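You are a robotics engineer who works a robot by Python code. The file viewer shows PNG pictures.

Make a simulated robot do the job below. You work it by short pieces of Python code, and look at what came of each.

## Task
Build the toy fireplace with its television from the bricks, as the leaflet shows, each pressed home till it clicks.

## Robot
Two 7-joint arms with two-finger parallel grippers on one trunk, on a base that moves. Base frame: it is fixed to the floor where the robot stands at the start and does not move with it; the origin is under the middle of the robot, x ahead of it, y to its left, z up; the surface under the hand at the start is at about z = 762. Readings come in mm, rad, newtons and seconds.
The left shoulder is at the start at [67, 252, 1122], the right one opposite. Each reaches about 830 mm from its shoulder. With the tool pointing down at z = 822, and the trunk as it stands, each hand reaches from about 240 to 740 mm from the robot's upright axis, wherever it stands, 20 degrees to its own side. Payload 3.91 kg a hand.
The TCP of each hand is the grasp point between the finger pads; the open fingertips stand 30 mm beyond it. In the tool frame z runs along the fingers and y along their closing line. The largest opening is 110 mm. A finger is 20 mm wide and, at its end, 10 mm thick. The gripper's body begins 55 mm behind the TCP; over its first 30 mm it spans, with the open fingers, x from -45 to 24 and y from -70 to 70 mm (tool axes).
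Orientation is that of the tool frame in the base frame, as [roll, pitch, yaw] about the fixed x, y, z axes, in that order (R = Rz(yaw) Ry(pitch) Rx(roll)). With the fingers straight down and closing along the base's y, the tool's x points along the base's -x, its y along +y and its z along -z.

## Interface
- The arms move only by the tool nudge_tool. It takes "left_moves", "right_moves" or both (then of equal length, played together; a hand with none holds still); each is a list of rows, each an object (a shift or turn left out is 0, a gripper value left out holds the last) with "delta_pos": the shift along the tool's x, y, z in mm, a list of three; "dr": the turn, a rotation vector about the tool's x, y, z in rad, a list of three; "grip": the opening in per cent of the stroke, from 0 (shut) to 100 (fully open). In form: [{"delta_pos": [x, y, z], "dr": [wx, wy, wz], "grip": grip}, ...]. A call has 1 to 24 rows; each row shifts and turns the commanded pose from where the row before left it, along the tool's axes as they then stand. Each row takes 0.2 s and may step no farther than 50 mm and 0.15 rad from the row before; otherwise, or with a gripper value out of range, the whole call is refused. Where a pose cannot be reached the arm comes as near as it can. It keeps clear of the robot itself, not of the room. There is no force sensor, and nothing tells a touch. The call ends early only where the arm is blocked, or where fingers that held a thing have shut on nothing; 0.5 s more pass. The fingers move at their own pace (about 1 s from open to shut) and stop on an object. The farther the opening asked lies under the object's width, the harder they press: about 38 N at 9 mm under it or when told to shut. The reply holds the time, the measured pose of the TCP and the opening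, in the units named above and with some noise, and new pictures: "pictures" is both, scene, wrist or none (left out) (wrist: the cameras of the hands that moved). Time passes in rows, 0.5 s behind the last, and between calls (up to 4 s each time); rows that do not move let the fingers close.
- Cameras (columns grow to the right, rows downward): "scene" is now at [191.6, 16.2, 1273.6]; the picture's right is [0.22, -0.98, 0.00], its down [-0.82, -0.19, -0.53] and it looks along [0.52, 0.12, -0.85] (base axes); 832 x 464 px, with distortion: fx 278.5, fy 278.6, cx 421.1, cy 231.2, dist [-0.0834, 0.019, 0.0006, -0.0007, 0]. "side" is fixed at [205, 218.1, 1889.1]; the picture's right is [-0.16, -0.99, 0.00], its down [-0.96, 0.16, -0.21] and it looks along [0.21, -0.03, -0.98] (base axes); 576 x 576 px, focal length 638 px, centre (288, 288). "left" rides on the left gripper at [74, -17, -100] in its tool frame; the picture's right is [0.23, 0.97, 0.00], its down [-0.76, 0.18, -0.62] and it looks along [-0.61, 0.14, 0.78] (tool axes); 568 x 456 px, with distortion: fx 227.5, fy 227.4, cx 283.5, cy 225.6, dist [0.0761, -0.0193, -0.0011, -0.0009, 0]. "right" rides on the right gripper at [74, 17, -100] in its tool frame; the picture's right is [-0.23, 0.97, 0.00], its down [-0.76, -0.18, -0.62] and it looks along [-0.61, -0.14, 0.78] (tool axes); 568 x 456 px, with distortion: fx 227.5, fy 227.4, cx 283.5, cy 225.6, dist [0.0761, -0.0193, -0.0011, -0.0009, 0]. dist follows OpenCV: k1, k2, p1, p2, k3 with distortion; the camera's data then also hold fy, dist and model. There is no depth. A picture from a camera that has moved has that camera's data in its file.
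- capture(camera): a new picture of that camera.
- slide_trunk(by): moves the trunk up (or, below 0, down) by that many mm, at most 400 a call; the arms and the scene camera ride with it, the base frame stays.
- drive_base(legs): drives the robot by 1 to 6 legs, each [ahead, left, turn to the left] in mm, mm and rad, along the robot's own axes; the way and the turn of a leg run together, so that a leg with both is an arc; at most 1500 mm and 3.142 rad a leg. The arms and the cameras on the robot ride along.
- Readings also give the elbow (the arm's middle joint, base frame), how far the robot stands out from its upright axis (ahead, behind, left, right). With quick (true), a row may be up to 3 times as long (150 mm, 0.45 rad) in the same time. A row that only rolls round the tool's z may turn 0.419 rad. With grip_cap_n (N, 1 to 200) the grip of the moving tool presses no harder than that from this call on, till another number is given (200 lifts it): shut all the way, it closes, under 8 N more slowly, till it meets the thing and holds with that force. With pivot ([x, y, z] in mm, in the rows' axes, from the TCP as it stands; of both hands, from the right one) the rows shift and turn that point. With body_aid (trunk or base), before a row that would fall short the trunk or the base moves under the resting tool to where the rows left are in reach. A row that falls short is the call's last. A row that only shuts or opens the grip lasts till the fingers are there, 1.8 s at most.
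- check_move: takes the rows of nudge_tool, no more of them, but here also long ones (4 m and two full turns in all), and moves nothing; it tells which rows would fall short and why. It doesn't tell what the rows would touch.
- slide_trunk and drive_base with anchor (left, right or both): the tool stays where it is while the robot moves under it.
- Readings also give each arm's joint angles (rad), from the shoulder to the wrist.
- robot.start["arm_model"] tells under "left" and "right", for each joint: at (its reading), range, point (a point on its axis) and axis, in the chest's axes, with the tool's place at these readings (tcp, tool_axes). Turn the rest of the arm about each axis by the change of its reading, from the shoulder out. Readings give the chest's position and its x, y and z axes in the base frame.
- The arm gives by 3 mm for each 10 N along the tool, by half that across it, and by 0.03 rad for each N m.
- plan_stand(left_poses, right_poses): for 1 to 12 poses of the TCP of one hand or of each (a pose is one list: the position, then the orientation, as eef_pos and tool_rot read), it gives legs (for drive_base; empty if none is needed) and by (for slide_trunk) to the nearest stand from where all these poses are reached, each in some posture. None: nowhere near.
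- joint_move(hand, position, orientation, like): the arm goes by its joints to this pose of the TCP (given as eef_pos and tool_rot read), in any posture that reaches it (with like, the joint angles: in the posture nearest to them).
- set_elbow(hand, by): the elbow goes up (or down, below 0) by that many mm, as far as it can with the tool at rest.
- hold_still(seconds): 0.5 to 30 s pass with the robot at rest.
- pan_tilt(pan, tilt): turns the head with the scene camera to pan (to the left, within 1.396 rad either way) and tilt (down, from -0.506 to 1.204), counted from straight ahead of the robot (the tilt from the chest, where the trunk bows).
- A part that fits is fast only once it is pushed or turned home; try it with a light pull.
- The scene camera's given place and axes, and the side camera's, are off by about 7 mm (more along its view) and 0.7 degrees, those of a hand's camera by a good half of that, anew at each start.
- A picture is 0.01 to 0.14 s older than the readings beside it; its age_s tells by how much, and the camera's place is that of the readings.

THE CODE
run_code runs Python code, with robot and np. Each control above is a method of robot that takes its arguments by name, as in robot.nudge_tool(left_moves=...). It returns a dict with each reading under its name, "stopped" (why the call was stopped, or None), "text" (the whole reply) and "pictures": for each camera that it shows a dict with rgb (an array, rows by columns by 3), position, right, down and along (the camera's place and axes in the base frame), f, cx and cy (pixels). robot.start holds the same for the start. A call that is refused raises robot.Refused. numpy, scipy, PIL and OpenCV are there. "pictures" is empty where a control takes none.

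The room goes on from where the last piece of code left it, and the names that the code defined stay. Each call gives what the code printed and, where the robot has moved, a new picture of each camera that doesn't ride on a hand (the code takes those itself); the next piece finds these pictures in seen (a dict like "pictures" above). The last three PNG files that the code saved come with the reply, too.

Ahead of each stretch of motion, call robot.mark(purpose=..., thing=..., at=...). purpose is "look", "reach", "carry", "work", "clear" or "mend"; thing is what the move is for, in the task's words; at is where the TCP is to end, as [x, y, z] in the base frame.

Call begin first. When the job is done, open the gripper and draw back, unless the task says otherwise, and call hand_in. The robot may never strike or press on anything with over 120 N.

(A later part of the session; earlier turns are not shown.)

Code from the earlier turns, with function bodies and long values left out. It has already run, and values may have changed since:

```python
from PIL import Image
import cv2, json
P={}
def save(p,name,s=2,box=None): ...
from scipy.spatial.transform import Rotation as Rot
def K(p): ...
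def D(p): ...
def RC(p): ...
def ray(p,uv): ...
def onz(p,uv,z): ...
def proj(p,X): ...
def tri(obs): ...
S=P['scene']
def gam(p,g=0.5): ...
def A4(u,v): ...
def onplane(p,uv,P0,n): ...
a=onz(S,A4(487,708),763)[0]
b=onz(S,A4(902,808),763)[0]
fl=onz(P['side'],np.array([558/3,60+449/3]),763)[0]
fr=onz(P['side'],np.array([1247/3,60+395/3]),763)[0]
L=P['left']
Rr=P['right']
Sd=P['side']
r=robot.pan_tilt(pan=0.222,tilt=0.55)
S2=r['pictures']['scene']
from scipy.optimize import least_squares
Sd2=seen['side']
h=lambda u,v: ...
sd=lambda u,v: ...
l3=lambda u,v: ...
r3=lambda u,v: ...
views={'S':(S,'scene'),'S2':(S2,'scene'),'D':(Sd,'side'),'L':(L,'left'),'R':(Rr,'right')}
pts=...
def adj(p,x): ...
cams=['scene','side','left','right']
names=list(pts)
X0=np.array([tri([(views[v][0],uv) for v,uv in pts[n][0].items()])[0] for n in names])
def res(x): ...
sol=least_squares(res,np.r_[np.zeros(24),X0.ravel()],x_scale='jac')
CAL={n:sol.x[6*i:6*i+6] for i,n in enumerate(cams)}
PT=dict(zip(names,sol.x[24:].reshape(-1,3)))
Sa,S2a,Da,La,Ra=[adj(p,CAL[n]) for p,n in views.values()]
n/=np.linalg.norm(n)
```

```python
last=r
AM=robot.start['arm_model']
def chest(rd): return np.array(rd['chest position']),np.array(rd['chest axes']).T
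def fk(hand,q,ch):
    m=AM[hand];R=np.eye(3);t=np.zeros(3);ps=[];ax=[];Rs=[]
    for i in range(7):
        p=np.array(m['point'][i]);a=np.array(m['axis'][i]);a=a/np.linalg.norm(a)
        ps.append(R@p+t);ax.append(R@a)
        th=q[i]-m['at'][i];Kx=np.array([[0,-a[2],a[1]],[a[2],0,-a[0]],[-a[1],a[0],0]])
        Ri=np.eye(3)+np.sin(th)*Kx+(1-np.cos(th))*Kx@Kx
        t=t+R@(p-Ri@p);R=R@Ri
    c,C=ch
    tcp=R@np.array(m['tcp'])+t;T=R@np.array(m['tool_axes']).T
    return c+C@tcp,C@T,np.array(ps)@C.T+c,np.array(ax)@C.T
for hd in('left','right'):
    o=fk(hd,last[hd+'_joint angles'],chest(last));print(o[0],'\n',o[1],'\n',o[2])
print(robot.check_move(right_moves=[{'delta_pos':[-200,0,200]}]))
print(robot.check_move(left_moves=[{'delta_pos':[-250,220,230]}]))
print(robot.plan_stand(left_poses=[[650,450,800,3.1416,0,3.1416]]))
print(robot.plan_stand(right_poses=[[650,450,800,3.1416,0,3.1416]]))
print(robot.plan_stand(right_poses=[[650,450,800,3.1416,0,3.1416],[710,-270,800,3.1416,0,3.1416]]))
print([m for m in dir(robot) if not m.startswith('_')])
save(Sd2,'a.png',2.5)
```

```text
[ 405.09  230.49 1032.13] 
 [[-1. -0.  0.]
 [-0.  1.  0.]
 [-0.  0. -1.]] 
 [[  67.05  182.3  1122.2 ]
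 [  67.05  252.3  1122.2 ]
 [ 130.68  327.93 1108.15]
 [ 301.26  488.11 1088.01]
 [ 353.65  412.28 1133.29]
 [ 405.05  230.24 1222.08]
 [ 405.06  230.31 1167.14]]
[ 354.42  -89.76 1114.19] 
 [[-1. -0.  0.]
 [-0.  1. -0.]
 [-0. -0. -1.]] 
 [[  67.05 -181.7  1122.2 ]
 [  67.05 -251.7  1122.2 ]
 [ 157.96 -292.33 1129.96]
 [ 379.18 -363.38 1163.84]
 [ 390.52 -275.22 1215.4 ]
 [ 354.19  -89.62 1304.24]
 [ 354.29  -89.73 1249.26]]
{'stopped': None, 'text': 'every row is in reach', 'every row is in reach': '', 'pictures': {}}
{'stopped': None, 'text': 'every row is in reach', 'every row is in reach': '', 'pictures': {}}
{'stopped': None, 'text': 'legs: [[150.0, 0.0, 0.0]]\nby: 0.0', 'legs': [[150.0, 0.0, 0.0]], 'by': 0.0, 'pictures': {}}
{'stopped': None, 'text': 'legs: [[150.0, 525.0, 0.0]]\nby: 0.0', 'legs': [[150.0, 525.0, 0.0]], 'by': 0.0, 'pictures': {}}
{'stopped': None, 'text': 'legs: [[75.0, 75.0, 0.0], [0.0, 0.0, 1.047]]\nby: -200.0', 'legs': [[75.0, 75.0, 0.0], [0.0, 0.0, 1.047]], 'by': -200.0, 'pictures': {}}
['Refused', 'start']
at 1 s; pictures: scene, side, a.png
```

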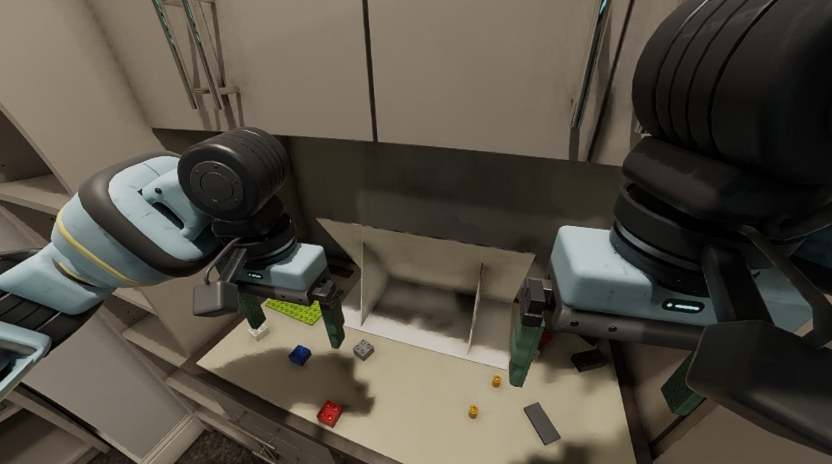

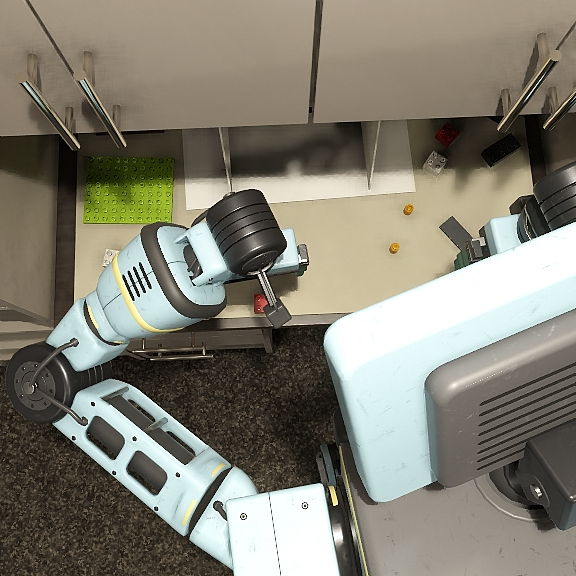

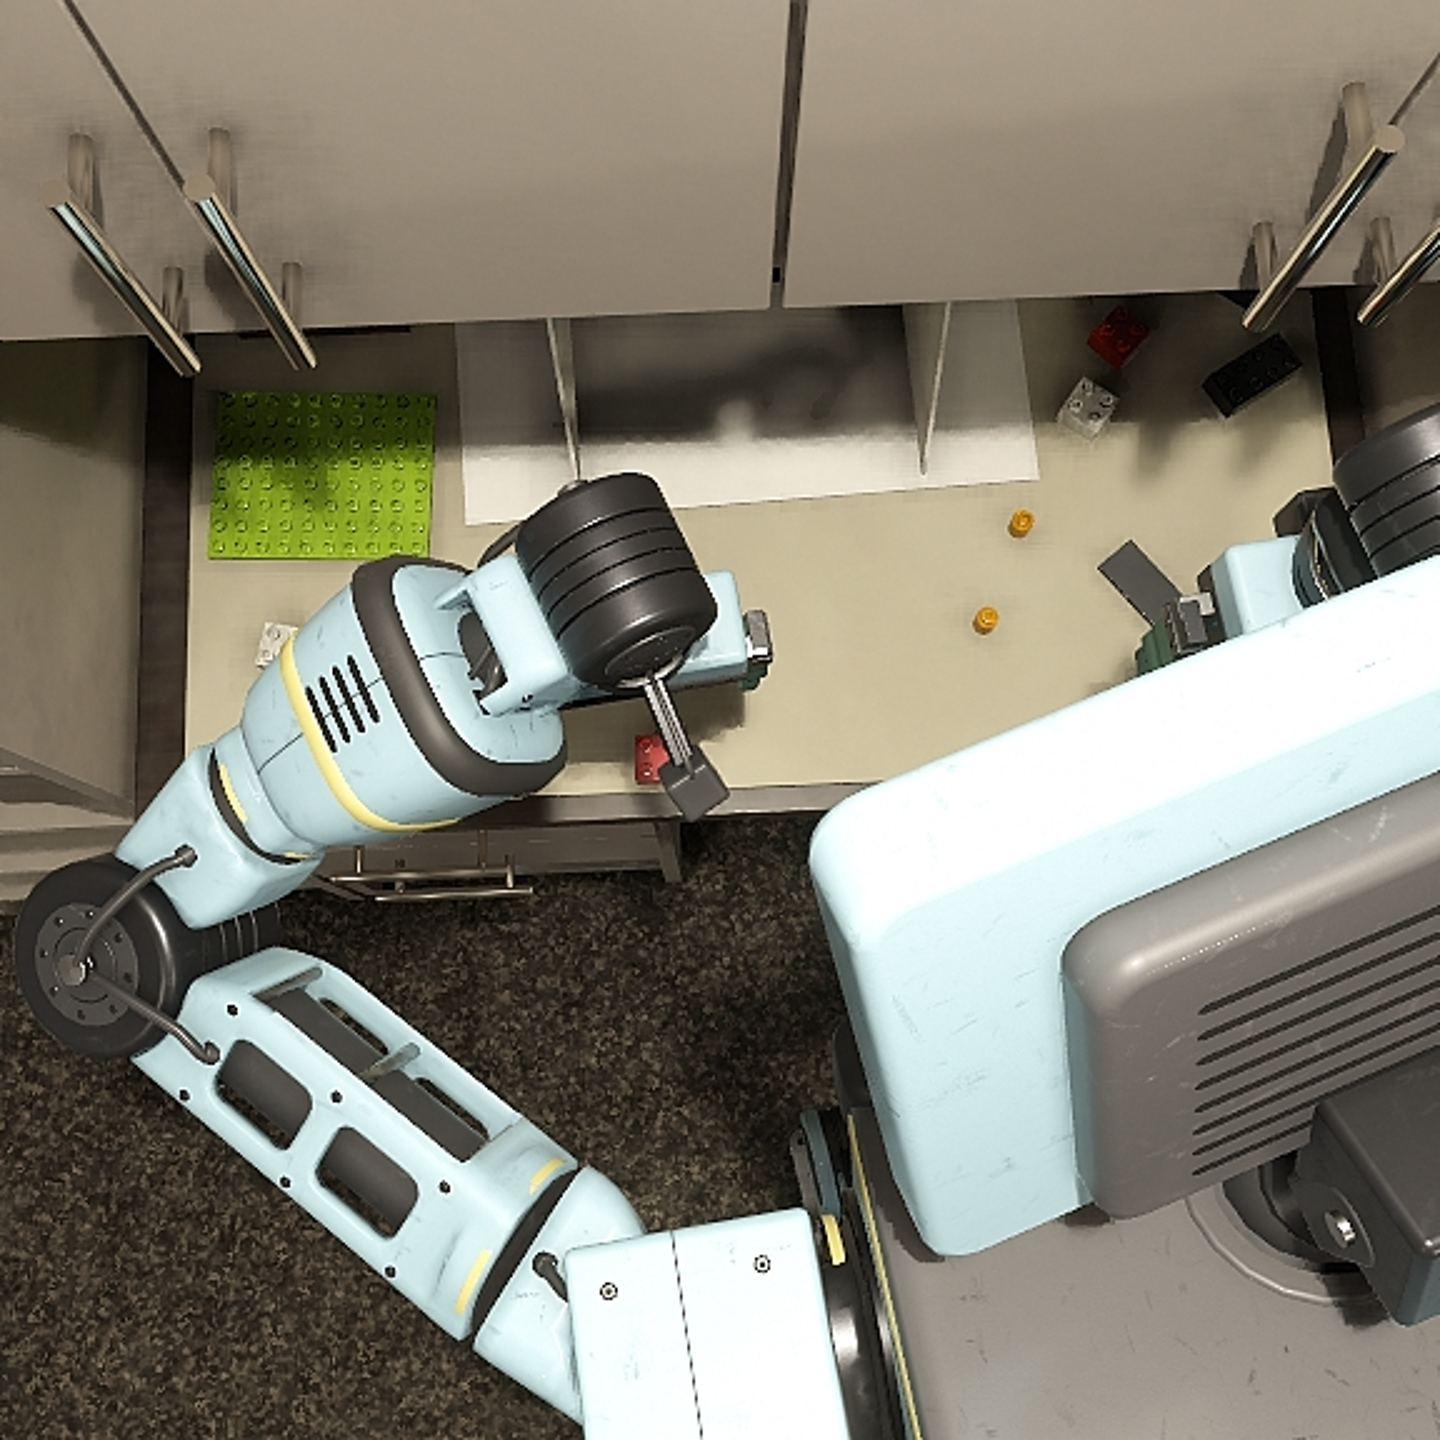

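```python
print(tri([(Sa,A4(1490,705)),(Ra,r3(389,508))]))
print(onz(Ra,[r3(389,508),r3(645,492),r3(1310,450),r3(1400,443),h(325,178),h(1130,72)],762))
print(onz(La,[l3(1505,203),l3(1230,455),l3(0,405),l3(150,447),h(270,0)],762))
print('floor',onz(Da,np.array([[835,1030],[835,1100],[680,880],[790,1120],[0,915]])/2.5,0))
print('z250',onz(Da,np.array([[835,1030],[835,1100],[680,880],[790,1120]])/2.5,250))
TH=np.radians(-6.6)
RM=Rot.from_euler('z',TH).as_matrix()   # room->base
toR=lambda X:np.asarray(X,float)@RM
toB=lambda X:np.asarray(X,float)@RM.T
for n in PT: print(n,toR(PT[n]))
print(toR(onz(Ra,[r3(389,508),r3(645,492),r3(1310,450),r3(1400,443),h(325,178),h(1130,72)],762)))
print(toR(onz(La,[l3(1505,203),l3(1230,455),l3(0,405),l3(150,447),h(270,0)],762)))
def overlay(p,segs,name,s=2,g=.6,box=None,col=(255,0,255)):
    im=gam(p,g);x0,y0=0,0
    if box: im=im[box[1]:box[3],box[0]:box[2]];x0,y0=box[:2]
    im=cv2.resize(im,None,fx=s,fy=s,interpolation=cv2.INTER_CUBIC)
    for a,b in segs:
        X=np.linspace(a,b,20);Xc=(X-p['position'])@RC(p);ok=(Xc[:,2]>5)&(np.linalg.norm(Xc[:,:2],axis=1)<1.9*Xc[:,2])
        if ok.sum()<2: continue
        uv=(proj(p,X[ok])-[x0,y0]+.5)*s-.5
        cv2.polylines(im,[np.round(uv*16).astype(np.int32)],False,col,1,cv2.LINE_AA,4)
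    if name: Image.fromarray(im).save(name)
    return im
U0,U1,V0,V1,UC,ZC=340,795,-262,642,500,1222
sg=[]
def poly(ps,close=True):
    ps=list(ps);return [(ps[i],ps[(i+1)%len(ps)]) for i in range(len(ps)-(0 if close else 1))]
sg+=poly(toB([[U0,V0,762],[U1,V0,762],[U1,V1,762],[U0,V1,762]]))
sg+=poly(toB([[UC,V0,ZC],[U1,V0,ZC],[U1,V1,ZC],[UC,V1,ZC]]))
for u in(U0,U1):
    for v in(V0,V1): sg.append(tuple(toB([[u,v,762],[u,v,1222]])))
PAN=np.array([[650.8,339.5,1026],[615,-84.6,1026],[772,-97,763],[809,327,763]])
sg+=poly(PAN)
overlay(Sa,sg,'a.png');overlay(S2a,sg,'b.png');overlay(Ra,sg,'c.png')
```

```text
(array([ 734.59, -340.01,  783.56]), [array([0.4, 0.6]), array([0.4, 0.3])])
[[ 755.48 -353.99  762.  ]
 [ 788.55 -104.73  762.  ]
 [ 853.16  453.34  762.  ]
 [ 859.3   518.92  762.  ]
 [ 303.3  -291.17  762.  ]
 [ 382.    315.31  762.  ]]
[[ 415.36  607.13  762.  ]
 [ 623.86  576.72  762.  ]
 [ 769.75 -251.98  762.  ]
 [ 791.72 -175.98  762.  ]
 [ 345.09   52.63  762.  ]]
floor [[ 203.52   89.77    0.  ]
 [ 125.76  104.49    0.  ]
 [ 406.39  238.14    0.  ]
 [ 112.65  159.57    0.  ]
 [ 503.65 1036.15    0.  ]]
z250 [[203.09 106.92 250.  ]
 [135.63 119.69 250.  ]
 [379.07 235.62 250.  ]
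 [124.26 167.46 250.  ]]
standFR [577.16 -14.77 764.12]
standFL [566.95 410.61 763.28]
plFR [541.38 438.23 765.73]
plFL [552.28 600.54 764.47]
plBR [669.7  430.57 764.73]
matFL [362.92 614.51 762.28]
matFR [ 352.73 -232.38  762.61]
y1 [467.55  36.86 786.55]
y2 [538.69   3.67 784.89]
tileA [525.77 -76.64 764.97]
tileB [505.53 -51.19 768.53]
strutRf [587.42  70.   764.39]
strutLf [579.86 325.78 764.73]
gap [ 500.1   199.91 1222.3 ]
hdlL1 [ 467.08  448.87 1259.09]
hdlL2 [ 466.31  400.21 1259.3 ]
hdlR1 [ 461.01    1.38 1259.64]
panTL [ 594.55  400.2  1034.09]
[[ 791.16 -264.81  762.  ]
 [ 795.36  -13.4   762.  ]
 [ 795.4   548.4   762.  ]
 [ 793.96  614.25  762.  ]
 [ 334.75 -254.38  762.  ]
 [ 343.23  357.12  762.  ]]
[[ 342.83  650.84  762.  ]
 [ 553.44  644.61  762.  ]
 [ 793.62 -161.84  762.  ]
 [ 806.7   -83.82  762.  ]
 [ 336.76   91.95  762.  ]]
at 1 s; pictures: a.png, b.png, c.png
```

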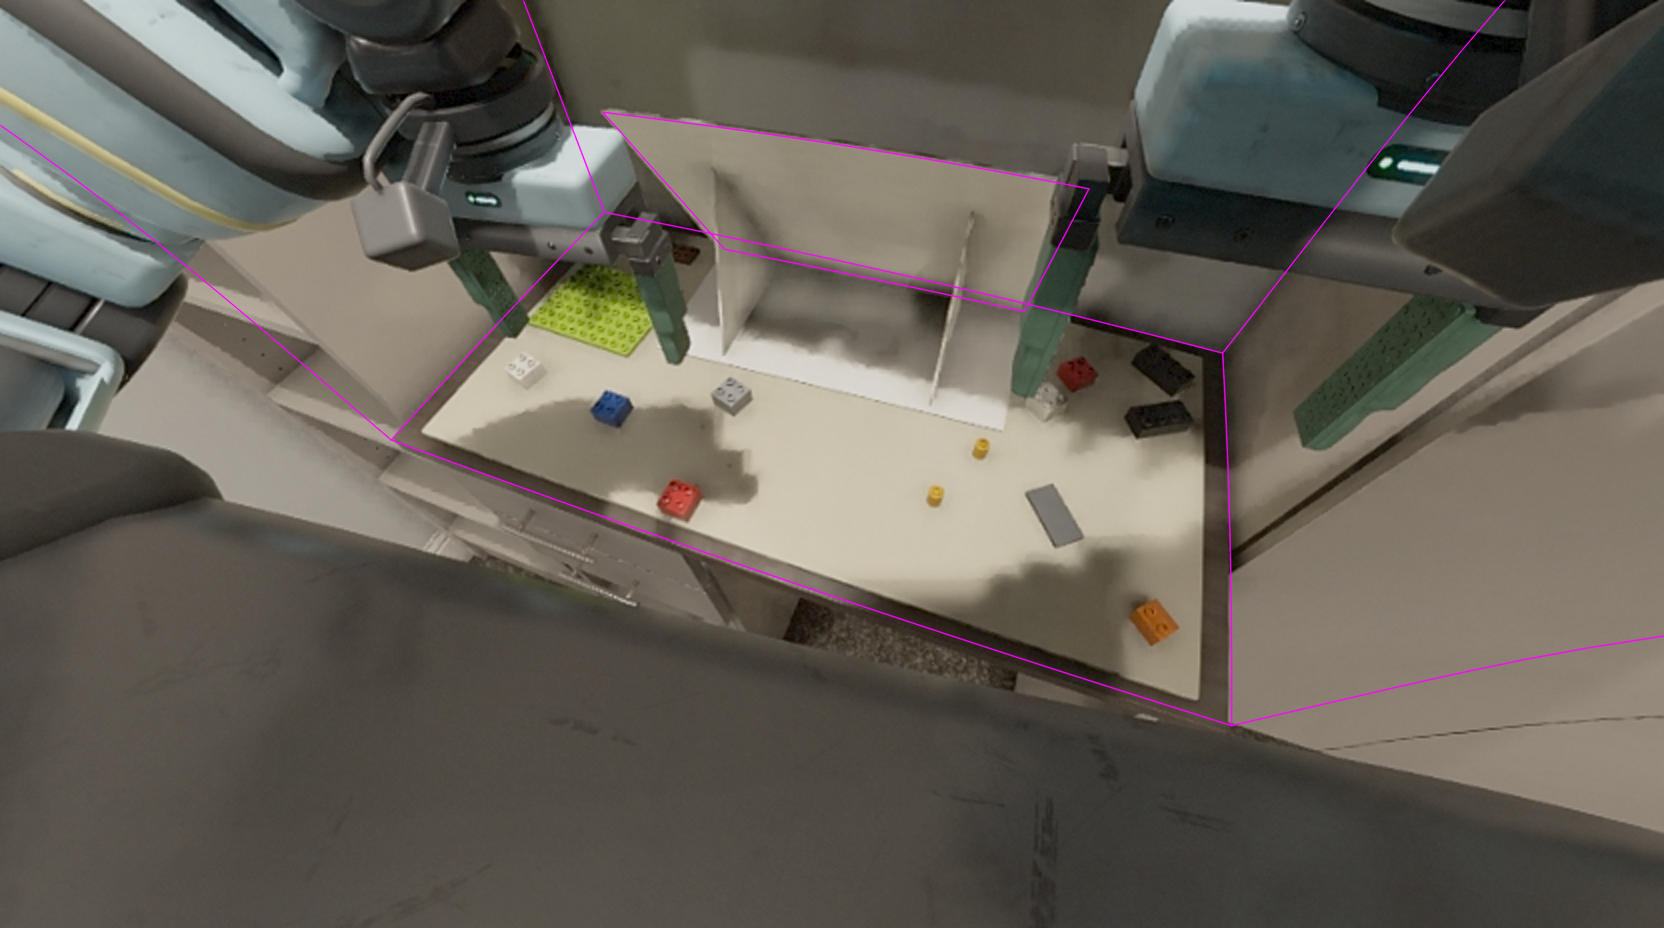

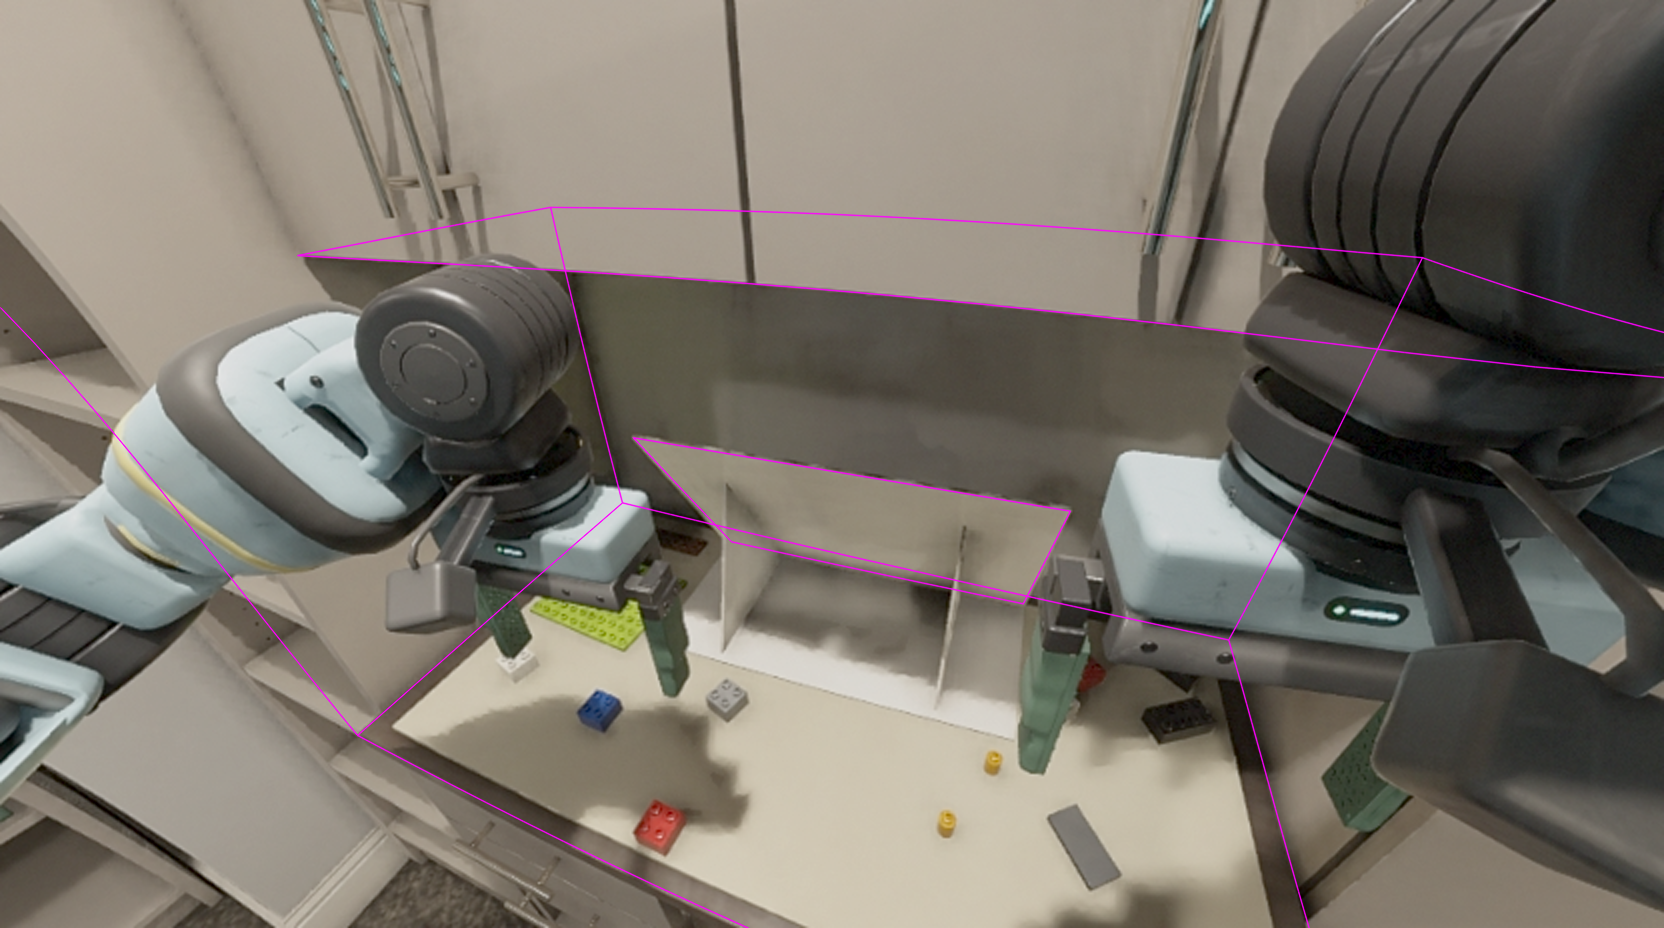

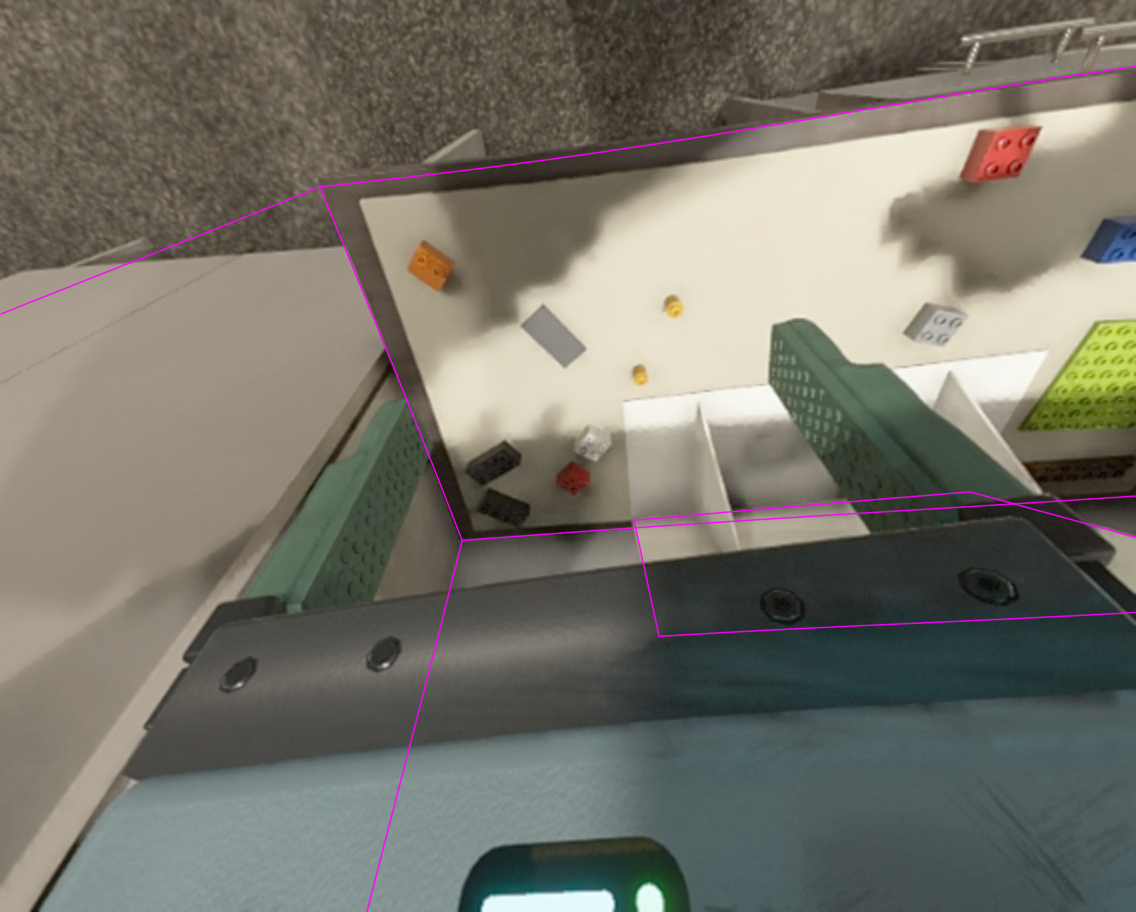

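```python
def boxpts(x,y,z,st=12):
    g=[np.linspace(a,b,max(2,int(np.ceil((b-a)/st))+1)) for a,b in(x,y,z)]
    G=np.array(np.meshgrid(*g,indexing='ij')).reshape(3,-1).T
    on=sum(((G[:,i]==g[i][0])|(G[:,i]==g[i][-1])).astype(int) for i in range(3))>=1
    return np.c_[G[on],np.zeros(on.sum())]
import functools
@functools.lru_cache(None)
def toolpts(hand,w):
    s=-1 if hand=='left' else 1
    A=[];lab=[]
    def add(a,l): A.append(np.array(a,float));lab.extend([l]*len(a))
    for sg_ in(1,-1):
        add(boxpts((-10,10),sorted((sg_*w/2,sg_*(w/2+10))),(8,30),20),'tip')
        add(boxpts((-10,10),sorted((sg_*w/2,sg_*(w/2+15))),(-70,8),20),'finger')
    add(boxpts((-24,24),(-53,53),(-100,-55),15),'body')
    add(boxpts((-47,-24),(-25,25),(-105,-55),15),'motor')
    add([[0,0,-115,36],[0,0,-135,38],[0,0,-155,38]],'neck')
    add([[81,s*19,-109,26],[55,s*12,-120,14],[80,s*18,-140,10],[55,s*12,-150,10]],'cam')
    return np.vstack(A),np.array(lab)
def armpts(hand,q,ch,w=60):
    t,T,ps,ax=fk(hand,q,ch)
    tp,lab=toolpts(hand,int(round(w)))
    X=np.c_[tp[:,:3]@T.T+t,tp[:,3]]
    sh,el,wr=ps[1],ps[3],ps[5]
    E=[];l2=[]
    for k in(-18,0,18):E.append([*(wr+k*ax[5]),42]);l2.append('wrist')
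    for f,rad in((.15,42),(.3,42),(.42,52),(.52,60),(.62,62),(.72,60),(.85,45)):E.append([*(el+(wr-el)*f),rad]);l2.append('fore')
    for k in(-20,0,20):E.append([*(el+k*ax[3]),55]);l2.append('elbow')
    for f in(0,.15,.3,.45,.6,.75,.88):E.append([*(sh+(el-sh)*f),56]);l2.append('upper')
    return np.vstack([X,E]),np.r_[lab,l2]
def sdbox(X,lo,hi):
    d=np.maximum(np.array(lo)-X,X-np.array(hi))
    return np.linalg.norm(np.maximum(d,0),axis=1)+np.minimum(d.max(1),0)
pe1=PAN[0]-PAN[1];PW=np.linalg.norm(pe1);pe1/=PW
pe2=PAN[2]-PAN[1];pe2-=pe1*(pe2@pe1);PH=np.linalg.norm(pe2);pe2/=PH
pn=np.cross(pe2,pe1);PF=np.array([pe1,pe2,pn]).T;print(PW,PH,pn)
def envd(Xb):
    X=toR(Xb);Y=(Xb-PAN[1])@PF
    return {'wall':U1-X[:,0],'cab':sdbox(X,[UC,-2000,ZC],[2000,2000,3000]),
    'hdl':np.minimum(sdbox(X,[455,-60,1252],[510,10,1600]),sdbox(X,[455,390,1252],[510,460,1600])),
    'left':sdbox(X,[355,V1,0],[2000,2000,3000]),'right':sdbox(X,[400,-2000,0],[2000,V0,3000]),
    'panel':sdbox(Y,[0,0,-2],[PW,PH,2]),
    'strut':np.minimum(*[np.maximum(np.abs(Y[:,0]-c)-1,np.maximum(Y[:,2],(583+(X[:,2]-763)*.32)-X[:,0])) for c in(85,340)]),
    'table':sdbox(X,[U0-5,V0,700],[U1,V1,762])}
def clear(hand,q,ch,w=60,skip=(),full=False):
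    X,lab=armpts(hand,q,ch,w);E=envd(X[:,:3]);out=[]
    for k,d in E.items():
        if k in skip: continue
        d=d-X[:,3]
        if k=='table': d=np.where((lab=='tip')|(lab=='finger'),999,d)
        i=d.argmin();out.append((float(d[i]),k,str(lab[i])))
    return out if full else min(out)
for hd in('left','right'):print(sorted(clear(hd,last[hd+'_joint angles'],chest(last),110,full=True))[:4])
def drawarm(p,name,s=2):
    im=overlay(p,[],None,s)
    for hd in('left','right'):
        X,lab=armpts(hd,last[hd+'_joint angles'],chest(last),last[hd+'_gripper_width'])
        Xc=(X[:,:3]-p['position'])@RC(p);uv=proj(p,X[:,:3])
        for a,c,x in zip(uv,Xc,X):
            if c[2]>20 and np.linalg.norm(c[:2])<1.8*c[2]: cv2.circle(im,tuple(int(k) for k in a*s),max(1,int(x[3]*p['f']/c[2]*s)),(255,0,255),1)
    Image.fromarray(im).save(name)
drawarm(S2a,'a.png');drawarm(adj(Sd2,CAL['side']),'b.png')
print(toR(onz(Sa,[h(1230,570),h(1230,550),h(1230,722)],762)),toR(onz(Ra,[h(385,350),h(345,247)],762)),toR(onz(Ra,[h(345,247),h(50,268)],0)),toR(onz(Sa,[h(1230,722),h(1660,828)],0)))
```

```text
425.60832933578735 306.5469581129113 [ 0.85 -0.07  0.51]
[(65.45901677743672, 'cab', 'wrist'), (82.18530405018879, 'hdl', 'fore'), (109.89401750545022, 'left', 'elbow'), (195.1477639381753, 'panel', 'motor')]
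[(-77.8720336326744, 'right', 'elbow'), (33.705925911445945, 'hdl', 'wrist'), (40.40313093897704, 'cab', 'elbow'), (256.43629168325725, 'panel', 'motor')]
[[ 488.22 -261.78  762.  ]
 [ 510.72 -262.17  762.  ]
 [ 342.31 -261.05  762.  ]] [[ 488.14 -263.44  762.  ]
 [ 387.13 -261.29  762.  ]] [[  548.38  -631.59     0.  ]
 [  533.77 -1363.93     0.  ]] [[  584.14  -707.83     0.  ]
 [  657.3  -1530.56     0.  ]]
at 1 s; pictures: a.png, b.png
```

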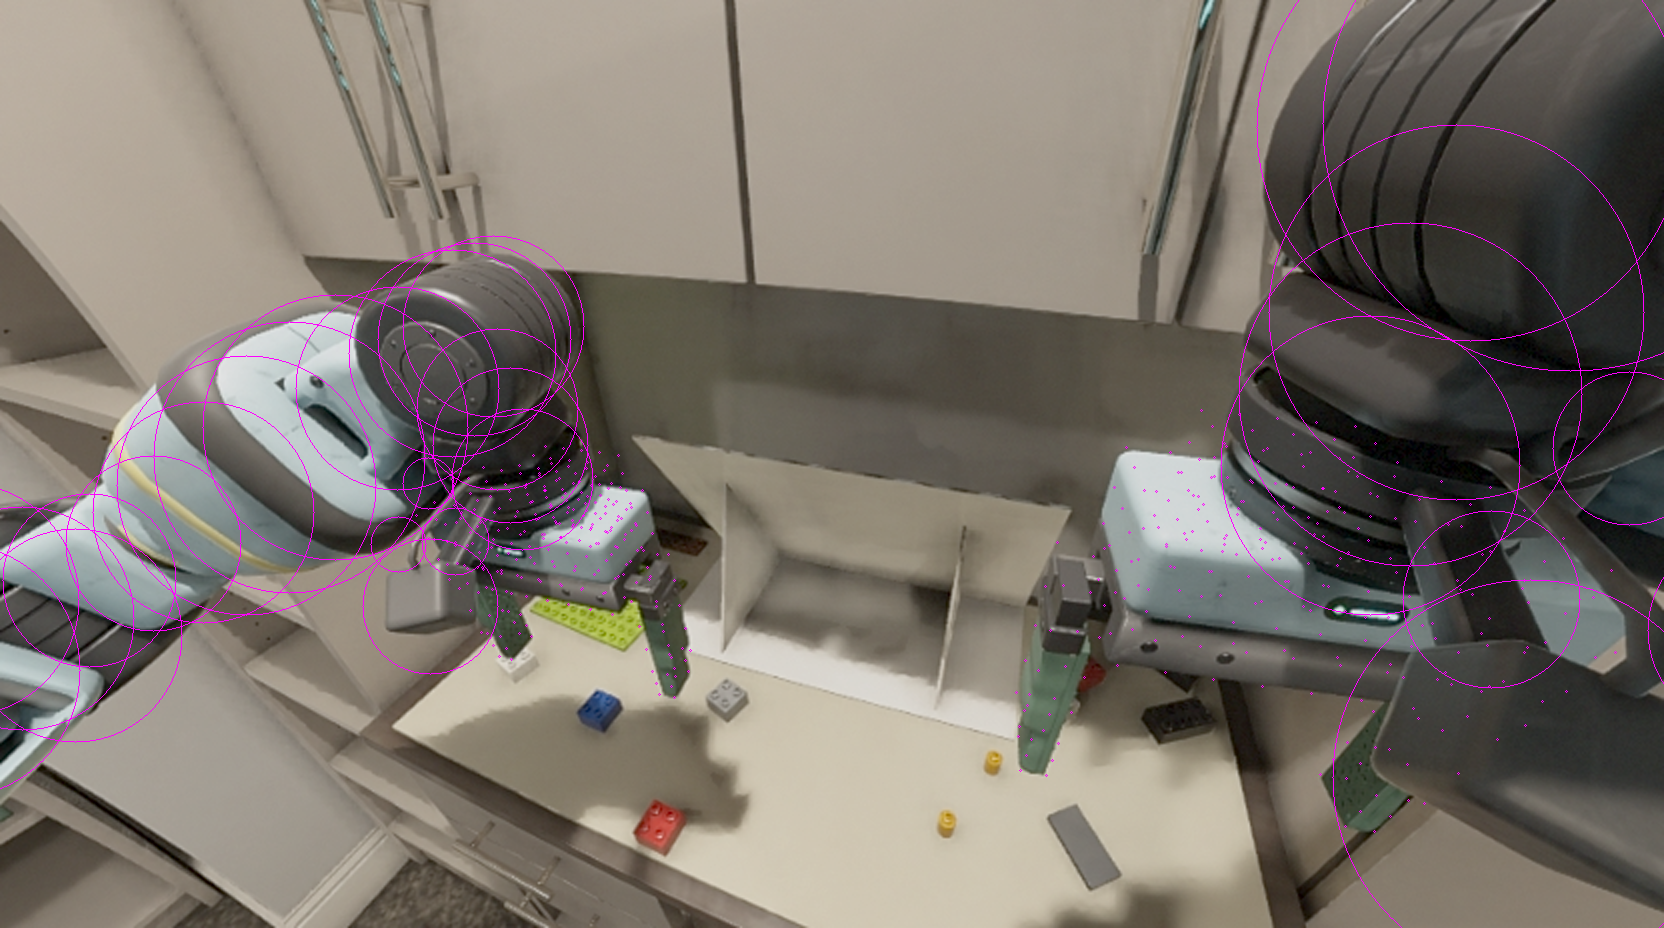

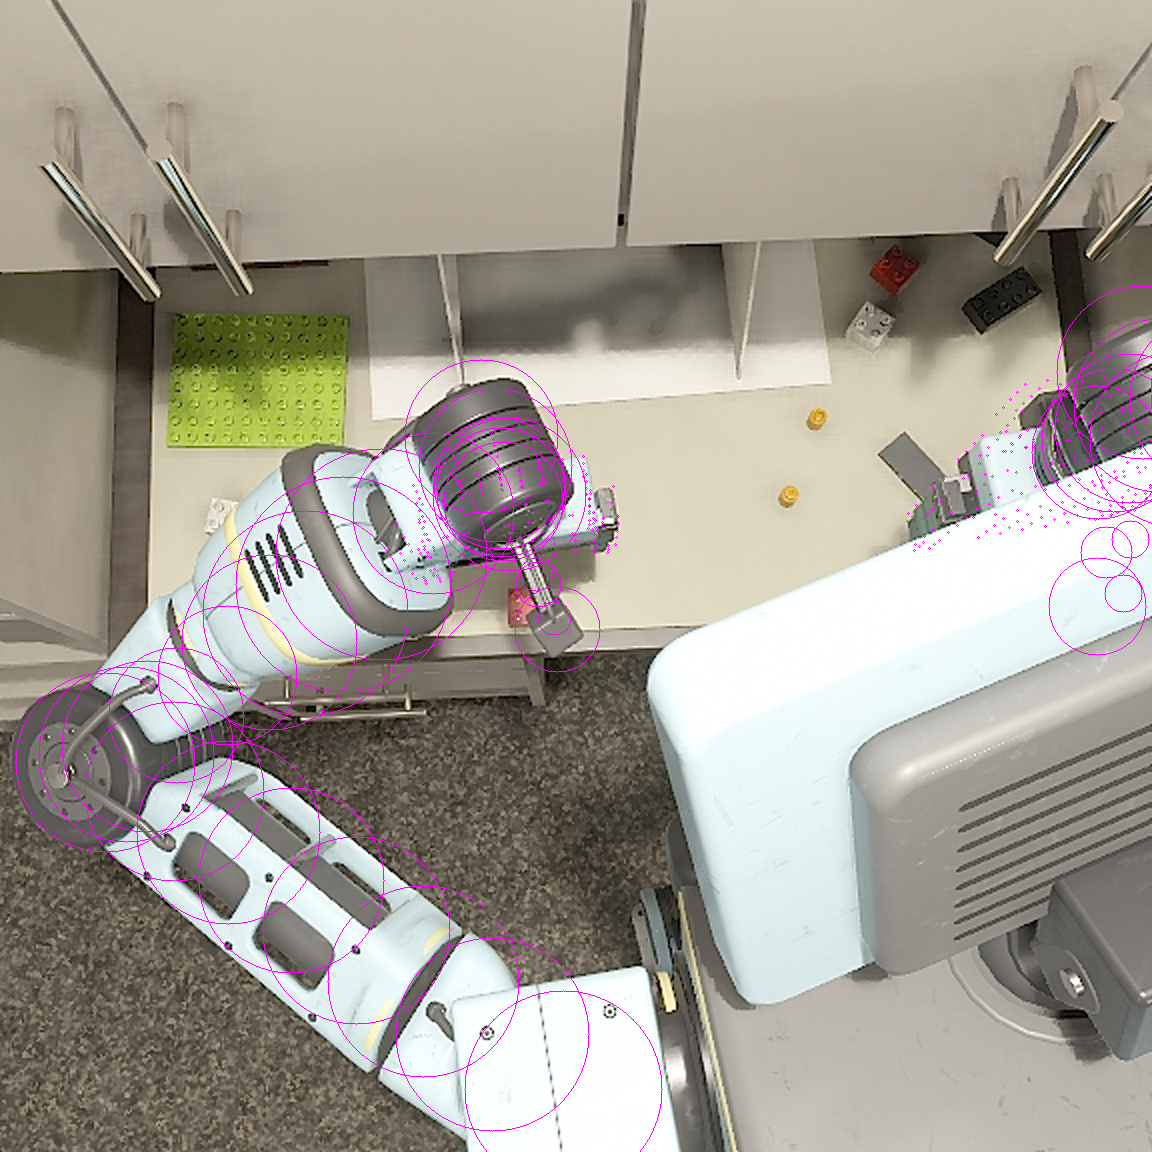

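```python
import time
def armpts(hand,q,ch,w=60):
    t,T,ps,ax=fk(hand,q,ch)
    tp,lab=toolpts(hand,int(round(w)))
    X=np.c_[tp[:,:3]@T.T+t,tp[:,3]]
    sh,el,wr=ps[1],ps[3],ps[5]
    E=[];l2=[]
    for k in(-20,0,20):E.append([*(wr+k*ax[5]),40]);l2.append('wrist')
    for f,rad in((.15,42),(.3,42),(.42,50),(.52,58),(.62,62),(.70,65),(.85,45)):E.append([*(el+(wr-el)*f),rad]);l2.append('fore')
    for k in(-20,0,20):E.append([*(el+k*ax[3]),54]);l2.append('elbow')
    for f in(0,.15,.3,.45,.6,.75,.88):E.append([*(sh+(el-sh)*f),54]);l2.append('upper')
    return np.vstack([X,E]),np.r_[lab,l2]
def envd(Xb):
    X=toR(Xb);Y=(Xb-PAN[1])@PF
    return {'wall':U1-X[:,0],'cab':sdbox(X,[UC,-2000,ZC],[2000,2000,3000]),
    'hdl':np.minimum(sdbox(X,[455,-60,1252],[510,10,1600]),sdbox(X,[455,390,1252],[510,460,1600])),
    'left':sdbox(X,[355,V1,0],[2000,2000,3000]),'right':sdbox(X,[486,-2000,0],[2000,V0,3000]),
    'panel':sdbox(Y,[0,0,-2],[PW,PH,2]),
    'strut':np.minimum(*[np.maximum(np.abs(Y[:,0]-c)-1,np.maximum(np.maximum(Y[:,2],X[:,2]-965),(583+(X[:,2]-763)*.32)-X[:,0])) for c in(85,340)]),
    'table':sdbox(X,[U0-5,V0,700],[U1,V1,762])}
def pose(rd,hand): return np.array(rd[hand+'_eef_pos']),Rot.from_euler('xyz',rd[hand+'_tool_rot']).as_matrix()
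HC={}
for hd,p in(('left',L),('right',Rr)):
    t,T=pose(last,hd);HC[hd]=((p['position']-t)@T,T.T@RC(p));print(HC[hd])
gx,gy=np.meshgrid(np.linspace(20,PW-20,10),np.linspace(20,PH-15,8))
GP=PAN[1]+gx.ravel()[:,None]*pe1+gy.ravel()[:,None]*pe2
def raybox(o,d,lo,hi):
    with np.errstate(divide='ignore'):
        a=(np.array(lo)-o)/d;b=(np.array(hi)-o)/d
    return np.minimum(a,b).max(1)<np.maximum(a,b).min(1)
def viewres(hand,t,T,w):
    c,C=HC[hand];cb=t+T@c;Cb=T@C
    Xc=(GP-cb)@Cb;z=np.maximum(Xc[:,2],1e-3);n=Xc[:,:2]/z[:,None]
    ok=(np.abs(n[:,0])<1.15)&(n[:,1]>-.92)&(n[:,1]<.4)
    d=(GP-cb)@T
    ok&=~raybox(c,d,[-45,-70,-110],[24,70,-53])
    for s in(1,-1):
        a,b=sorted((s*w/2,s*(w/2+14)));ok&=~raybox(c,d,[-11,a,-60],[11,b,31])
    e=(PF[:,:2].T@Cb)
    J=(e[None,:,:2]-n[:,None,:]*e[None,:,2:3])/z[:,None,None]*240
    sv=np.linalg.svd(J,compute_uv=False)
    return np.where(ok,sv[:,1],0)
rng=np.random.default_rng(0)
def handclear(hand,t,T,w):
    tp,lab=toolpts(hand,w);tp=np.vstack([tp[::3],tp[-7:],[0,0,-190,55]])
    X=tp[:,:3]@T.T+t
    return min((d-tp[:,3]).min() for d in envd(X).values())
C_=[];t0=time.time()
while time.time()-t0<40:
    hd=('left','right')[rng.integers(2)];w=(0,110)[rng.integers(2)]
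    cb=toB([rng.uniform(690,760),rng.uniform(-100,500),rng.uniform(950,1180)])
    T=Rot.random(random_state=rng).as_matrix()
    if toR(T[:,2])[0]<-.1: continue
    t=cb-T@HC[hd][0]
    if toR(t)[0]>770 or (T@HC[hd][1][:,2])[2]>0:continue
    v=viewres(hd,t,T,w);sc=np.minimum(v,.6).mean()
    if sc<.2: continue
    cl=handclear(hd,t,T,w)
    if cl>15:C_.append((sc,hd,w,t,T,(v>0).mean(),cl))
C_.sort(key=lambda a:-a[0])
for c in C_[:25]:print(round(c[0],3),c[1],c[2],'tcp',toR(c[3]).round(),'z',toR(c[4][:,2]),'x',toR(c[4][:,0]),'wr',toR(c[3]-190*c[4][:,2]).round(),round(c[5],2),round(c[6]))
print(len(C_))
```

```text
(array([ 72.95, -18.65, -98.31]), array([[ 0.22, -0.76, -0.61],
       [ 0.97,  0.18,  0.14],
       [ 0.  , -0.62,  0.78]]))
(array([  72.69,   18.  , -102.19]), array([[-0.23, -0.76, -0.61],
       [ 0.97, -0.18, -0.14],
       [ 0.  , -0.62,  0.78]]))
0.405 right 110 tcp [ 676.  434. 1002.] z [ 0.05 -0.68 -0.73] x [1.   0.   0.07] wr [ 667.  563. 1142.] 0.96 18
0.399 left 0 tcp [ 660.   80. 1040.] z [-0.04  0.84 -0.54] x [0.93 0.22 0.28] wr [ 667.  -79. 1143.] 0.9 17
0.393 right 0 tcp [ 673.  246. 1038.] z [-0.07 -0.8  -0.6 ] x [ 0.94 -0.25  0.22] wr [ 686.  398. 1152.] 0.74 15
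0.392 left 110 tcp [ 653.  383. 1025.] z [-0.02 -0.86 -0.5 ] x [ 0.82 -0.3   0.48] wr [ 657.  547. 1121.] 0.94 27
0.388 left 0 tcp [703. 331. 997.] z [ 0.22 -0.55 -0.81] x [ 0.63 -0.56  0.55] wr [ 662.  436. 1150.] 0.81 17
0.388 left 110 tcp [ 679.  380. 1013.] z [ 0.12 -0.73 -0.67] x [ 0.77 -0.36  0.53] wr [ 656.  518. 1141.] 0.92 20
0.386 right 0 tcp [667. 449. 976.] z [-0.02 -0.42 -0.91] x [ 0.94  0.31 -0.17] wr [ 671.  529. 1148.] 0.84 17
0.383 left 110 tcp [ 696.  425. 1009.] z [ 0.14 -0.72 -0.68] x [ 0.63 -0.47  0.62] wr [ 669.  562. 1138.] 0.95 22
0.382 left 110 tcp [ 666.  168. 1025.] z [-0.05  0.75 -0.65] x [0.87 0.35 0.35] wr [ 675.   25. 1149.] 0.75 18
0.381 right 0 tcp [ 676.  293. 1016.] z [ 0.03 -0.77 -0.64] x [ 0.85 -0.32  0.43] wr [ 670.  439. 1137.] 0.82 22
0.379 left 110 tcp [ 662.   57. 1043.] z [-0.09  0.91 -0.41] x [0.96 0.19 0.2 ] wr [ 679. -116. 1121.] 0.89 16
0.377 left 110 tcp [ 667.  -15. 1039.] z [-0.08  0.89 -0.45] x [0.96 0.19 0.21] wr [ 681. -184. 1125.] 0.99 21
0.371 left 0 tcp [708. 361. 989.] z [ 0.25 -0.56 -0.79] x [ 0.73 -0.43  0.53] wr [ 661.  467. 1139.] 0.81 17
0.364 left 110 tcp [679. -28. 990.] z [ 0.07  0.69 -0.72] x [ 1.   -0.01  0.09] wr [ 665. -159. 1127.] 0.95 18
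0.364 left 110 tcp [ 658.  115. 1043.] z [ 0.03  0.83 -0.55] x [0.97 0.11 0.23] wr [ 652.  -44. 1148.] 0.82 16
0.36 left 110 tcp [ 672.  389. 1039.] z [-0.   -0.93 -0.37] x [ 0.81 -0.22  0.54] wr [ 673.  566. 1109.] 0.92 20
0.359 right 110 tcp [641. 425. 996.] z [ 0.08 -0.72 -0.69] x [0.99 0.01 0.1 ] wr [ 626.  562. 1127.] 0.92 16
0.357 left 0 tcp [ 700.  272. 1001.] z [ 0.06 -0.61 -0.79] x [ 0.47 -0.68  0.56] wr [ 688.  388. 1151.] 0.7 16
0.357 left 0 tcp [697. 159. 982.] z [ 0.14  0.61 -0.78] x [0.84 0.35 0.42] wr [ 672.   44. 1131.] 0.71 16
0.353 left 110 tcp [687. -17. 998.] z [ 0.18  0.66 -0.73] x [0.95 0.08 0.31] wr [ 652. -143. 1136.] 0.95 30
0.351 right 0 tcp [705.  33. 982.] z [ 0.23  0.44 -0.87] x [0.71 0.54 0.46] wr [ 660.  -51. 1147.] 0.75 16
0.351 right 110 tcp [ 718.  426. 1004.] z [ 0.22 -0.76 -0.61] x [ 0.79 -0.23  0.57] wr [ 676.  570. 1120.] 0.95 17
0.351 right 0 tcp [ 698.    7. 1014.] z [ 0.19  0.71 -0.68] x [0.63 0.45 0.64] wr [ 663. -127. 1143.] 0.94 24
0.348 left 110 tcp [ 691.   76. 1003.] z [ 0.04  0.64 -0.77] x [0.81 0.43 0.4 ] wr [ 683.  -45. 1149.] 0.71 18
0.348 right 110 tcp [ 668.  279. 1055.] z [-0.08 -0.92 -0.39] x [ 0.96 -0.17  0.21] wr [ 684.  454. 1128.] 0.72 19
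798
at 1 s; pictures: none, as the robot has not moved
```

```python
def ortho(p,c,z,half=50,s=4,g=.6,grid=10):
    # room-frame top view centred on c=(u,v): up=+u, left=+v
    n=int(2*half*s);a=(np.arange(n)+.5)/s-half
    Vv,Uu=np.meshgrid(c[1]-a,c[0]-a)
    uv=proj(p,toB(np.c_[Uu.ravel(),Vv.ravel(),np.full(n*n,z)])).reshape(n,n,2).astype(np.float32)
    return cv2.remap(gam(p,g),uv[...,0],uv[...,1],cv2.INTER_CUBIC)
def ticks(im,c,half,s,st=20):
    for k in np.arange(np.ceil((c[0]-half)/st)*st,c[0]+half,st):
        y=int((c[0]+half-k)*s);cv2.line(im,(0,y),(6,y),(255,0,255),1);cv2.putText(im,str(int(k)),(8,y+4),0,.35,(255,0,255),1)
    for k in np.arange(np.ceil((c[1]-half)/st)*st,c[1]+half,st):
        x=int((c[1]+half-k)*s);cv2.line(im,(x,0),(x,6),(255,0,255),1);cv2.putText(im,str(int(k)),(x-10,18),0,.35,(255,0,255),1)
    return im
D2a=adj(Sd2,CAL['side'])
c=(580,-90)
Image.fromarray(np.hstack([ticks(ortho(p,c,782,200,2,.5),c,200,2) for p in(Sa,Ra)])).save('a.png')
c2=(580,450)
Image.fromarray(np.hstack([ticks(ortho(p,c2,782,200,2,.5),c2,200,2) for p in(La,Ra)])).save('b.png')
Image.fromarray(np.hstack([ticks(ortho(D2a,k,782,200,2,.5),k,200,2) for k in(c2,c)])).save('c.png')
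```

```text
at 1 s; pictures: a.png, b.png, c.png
```

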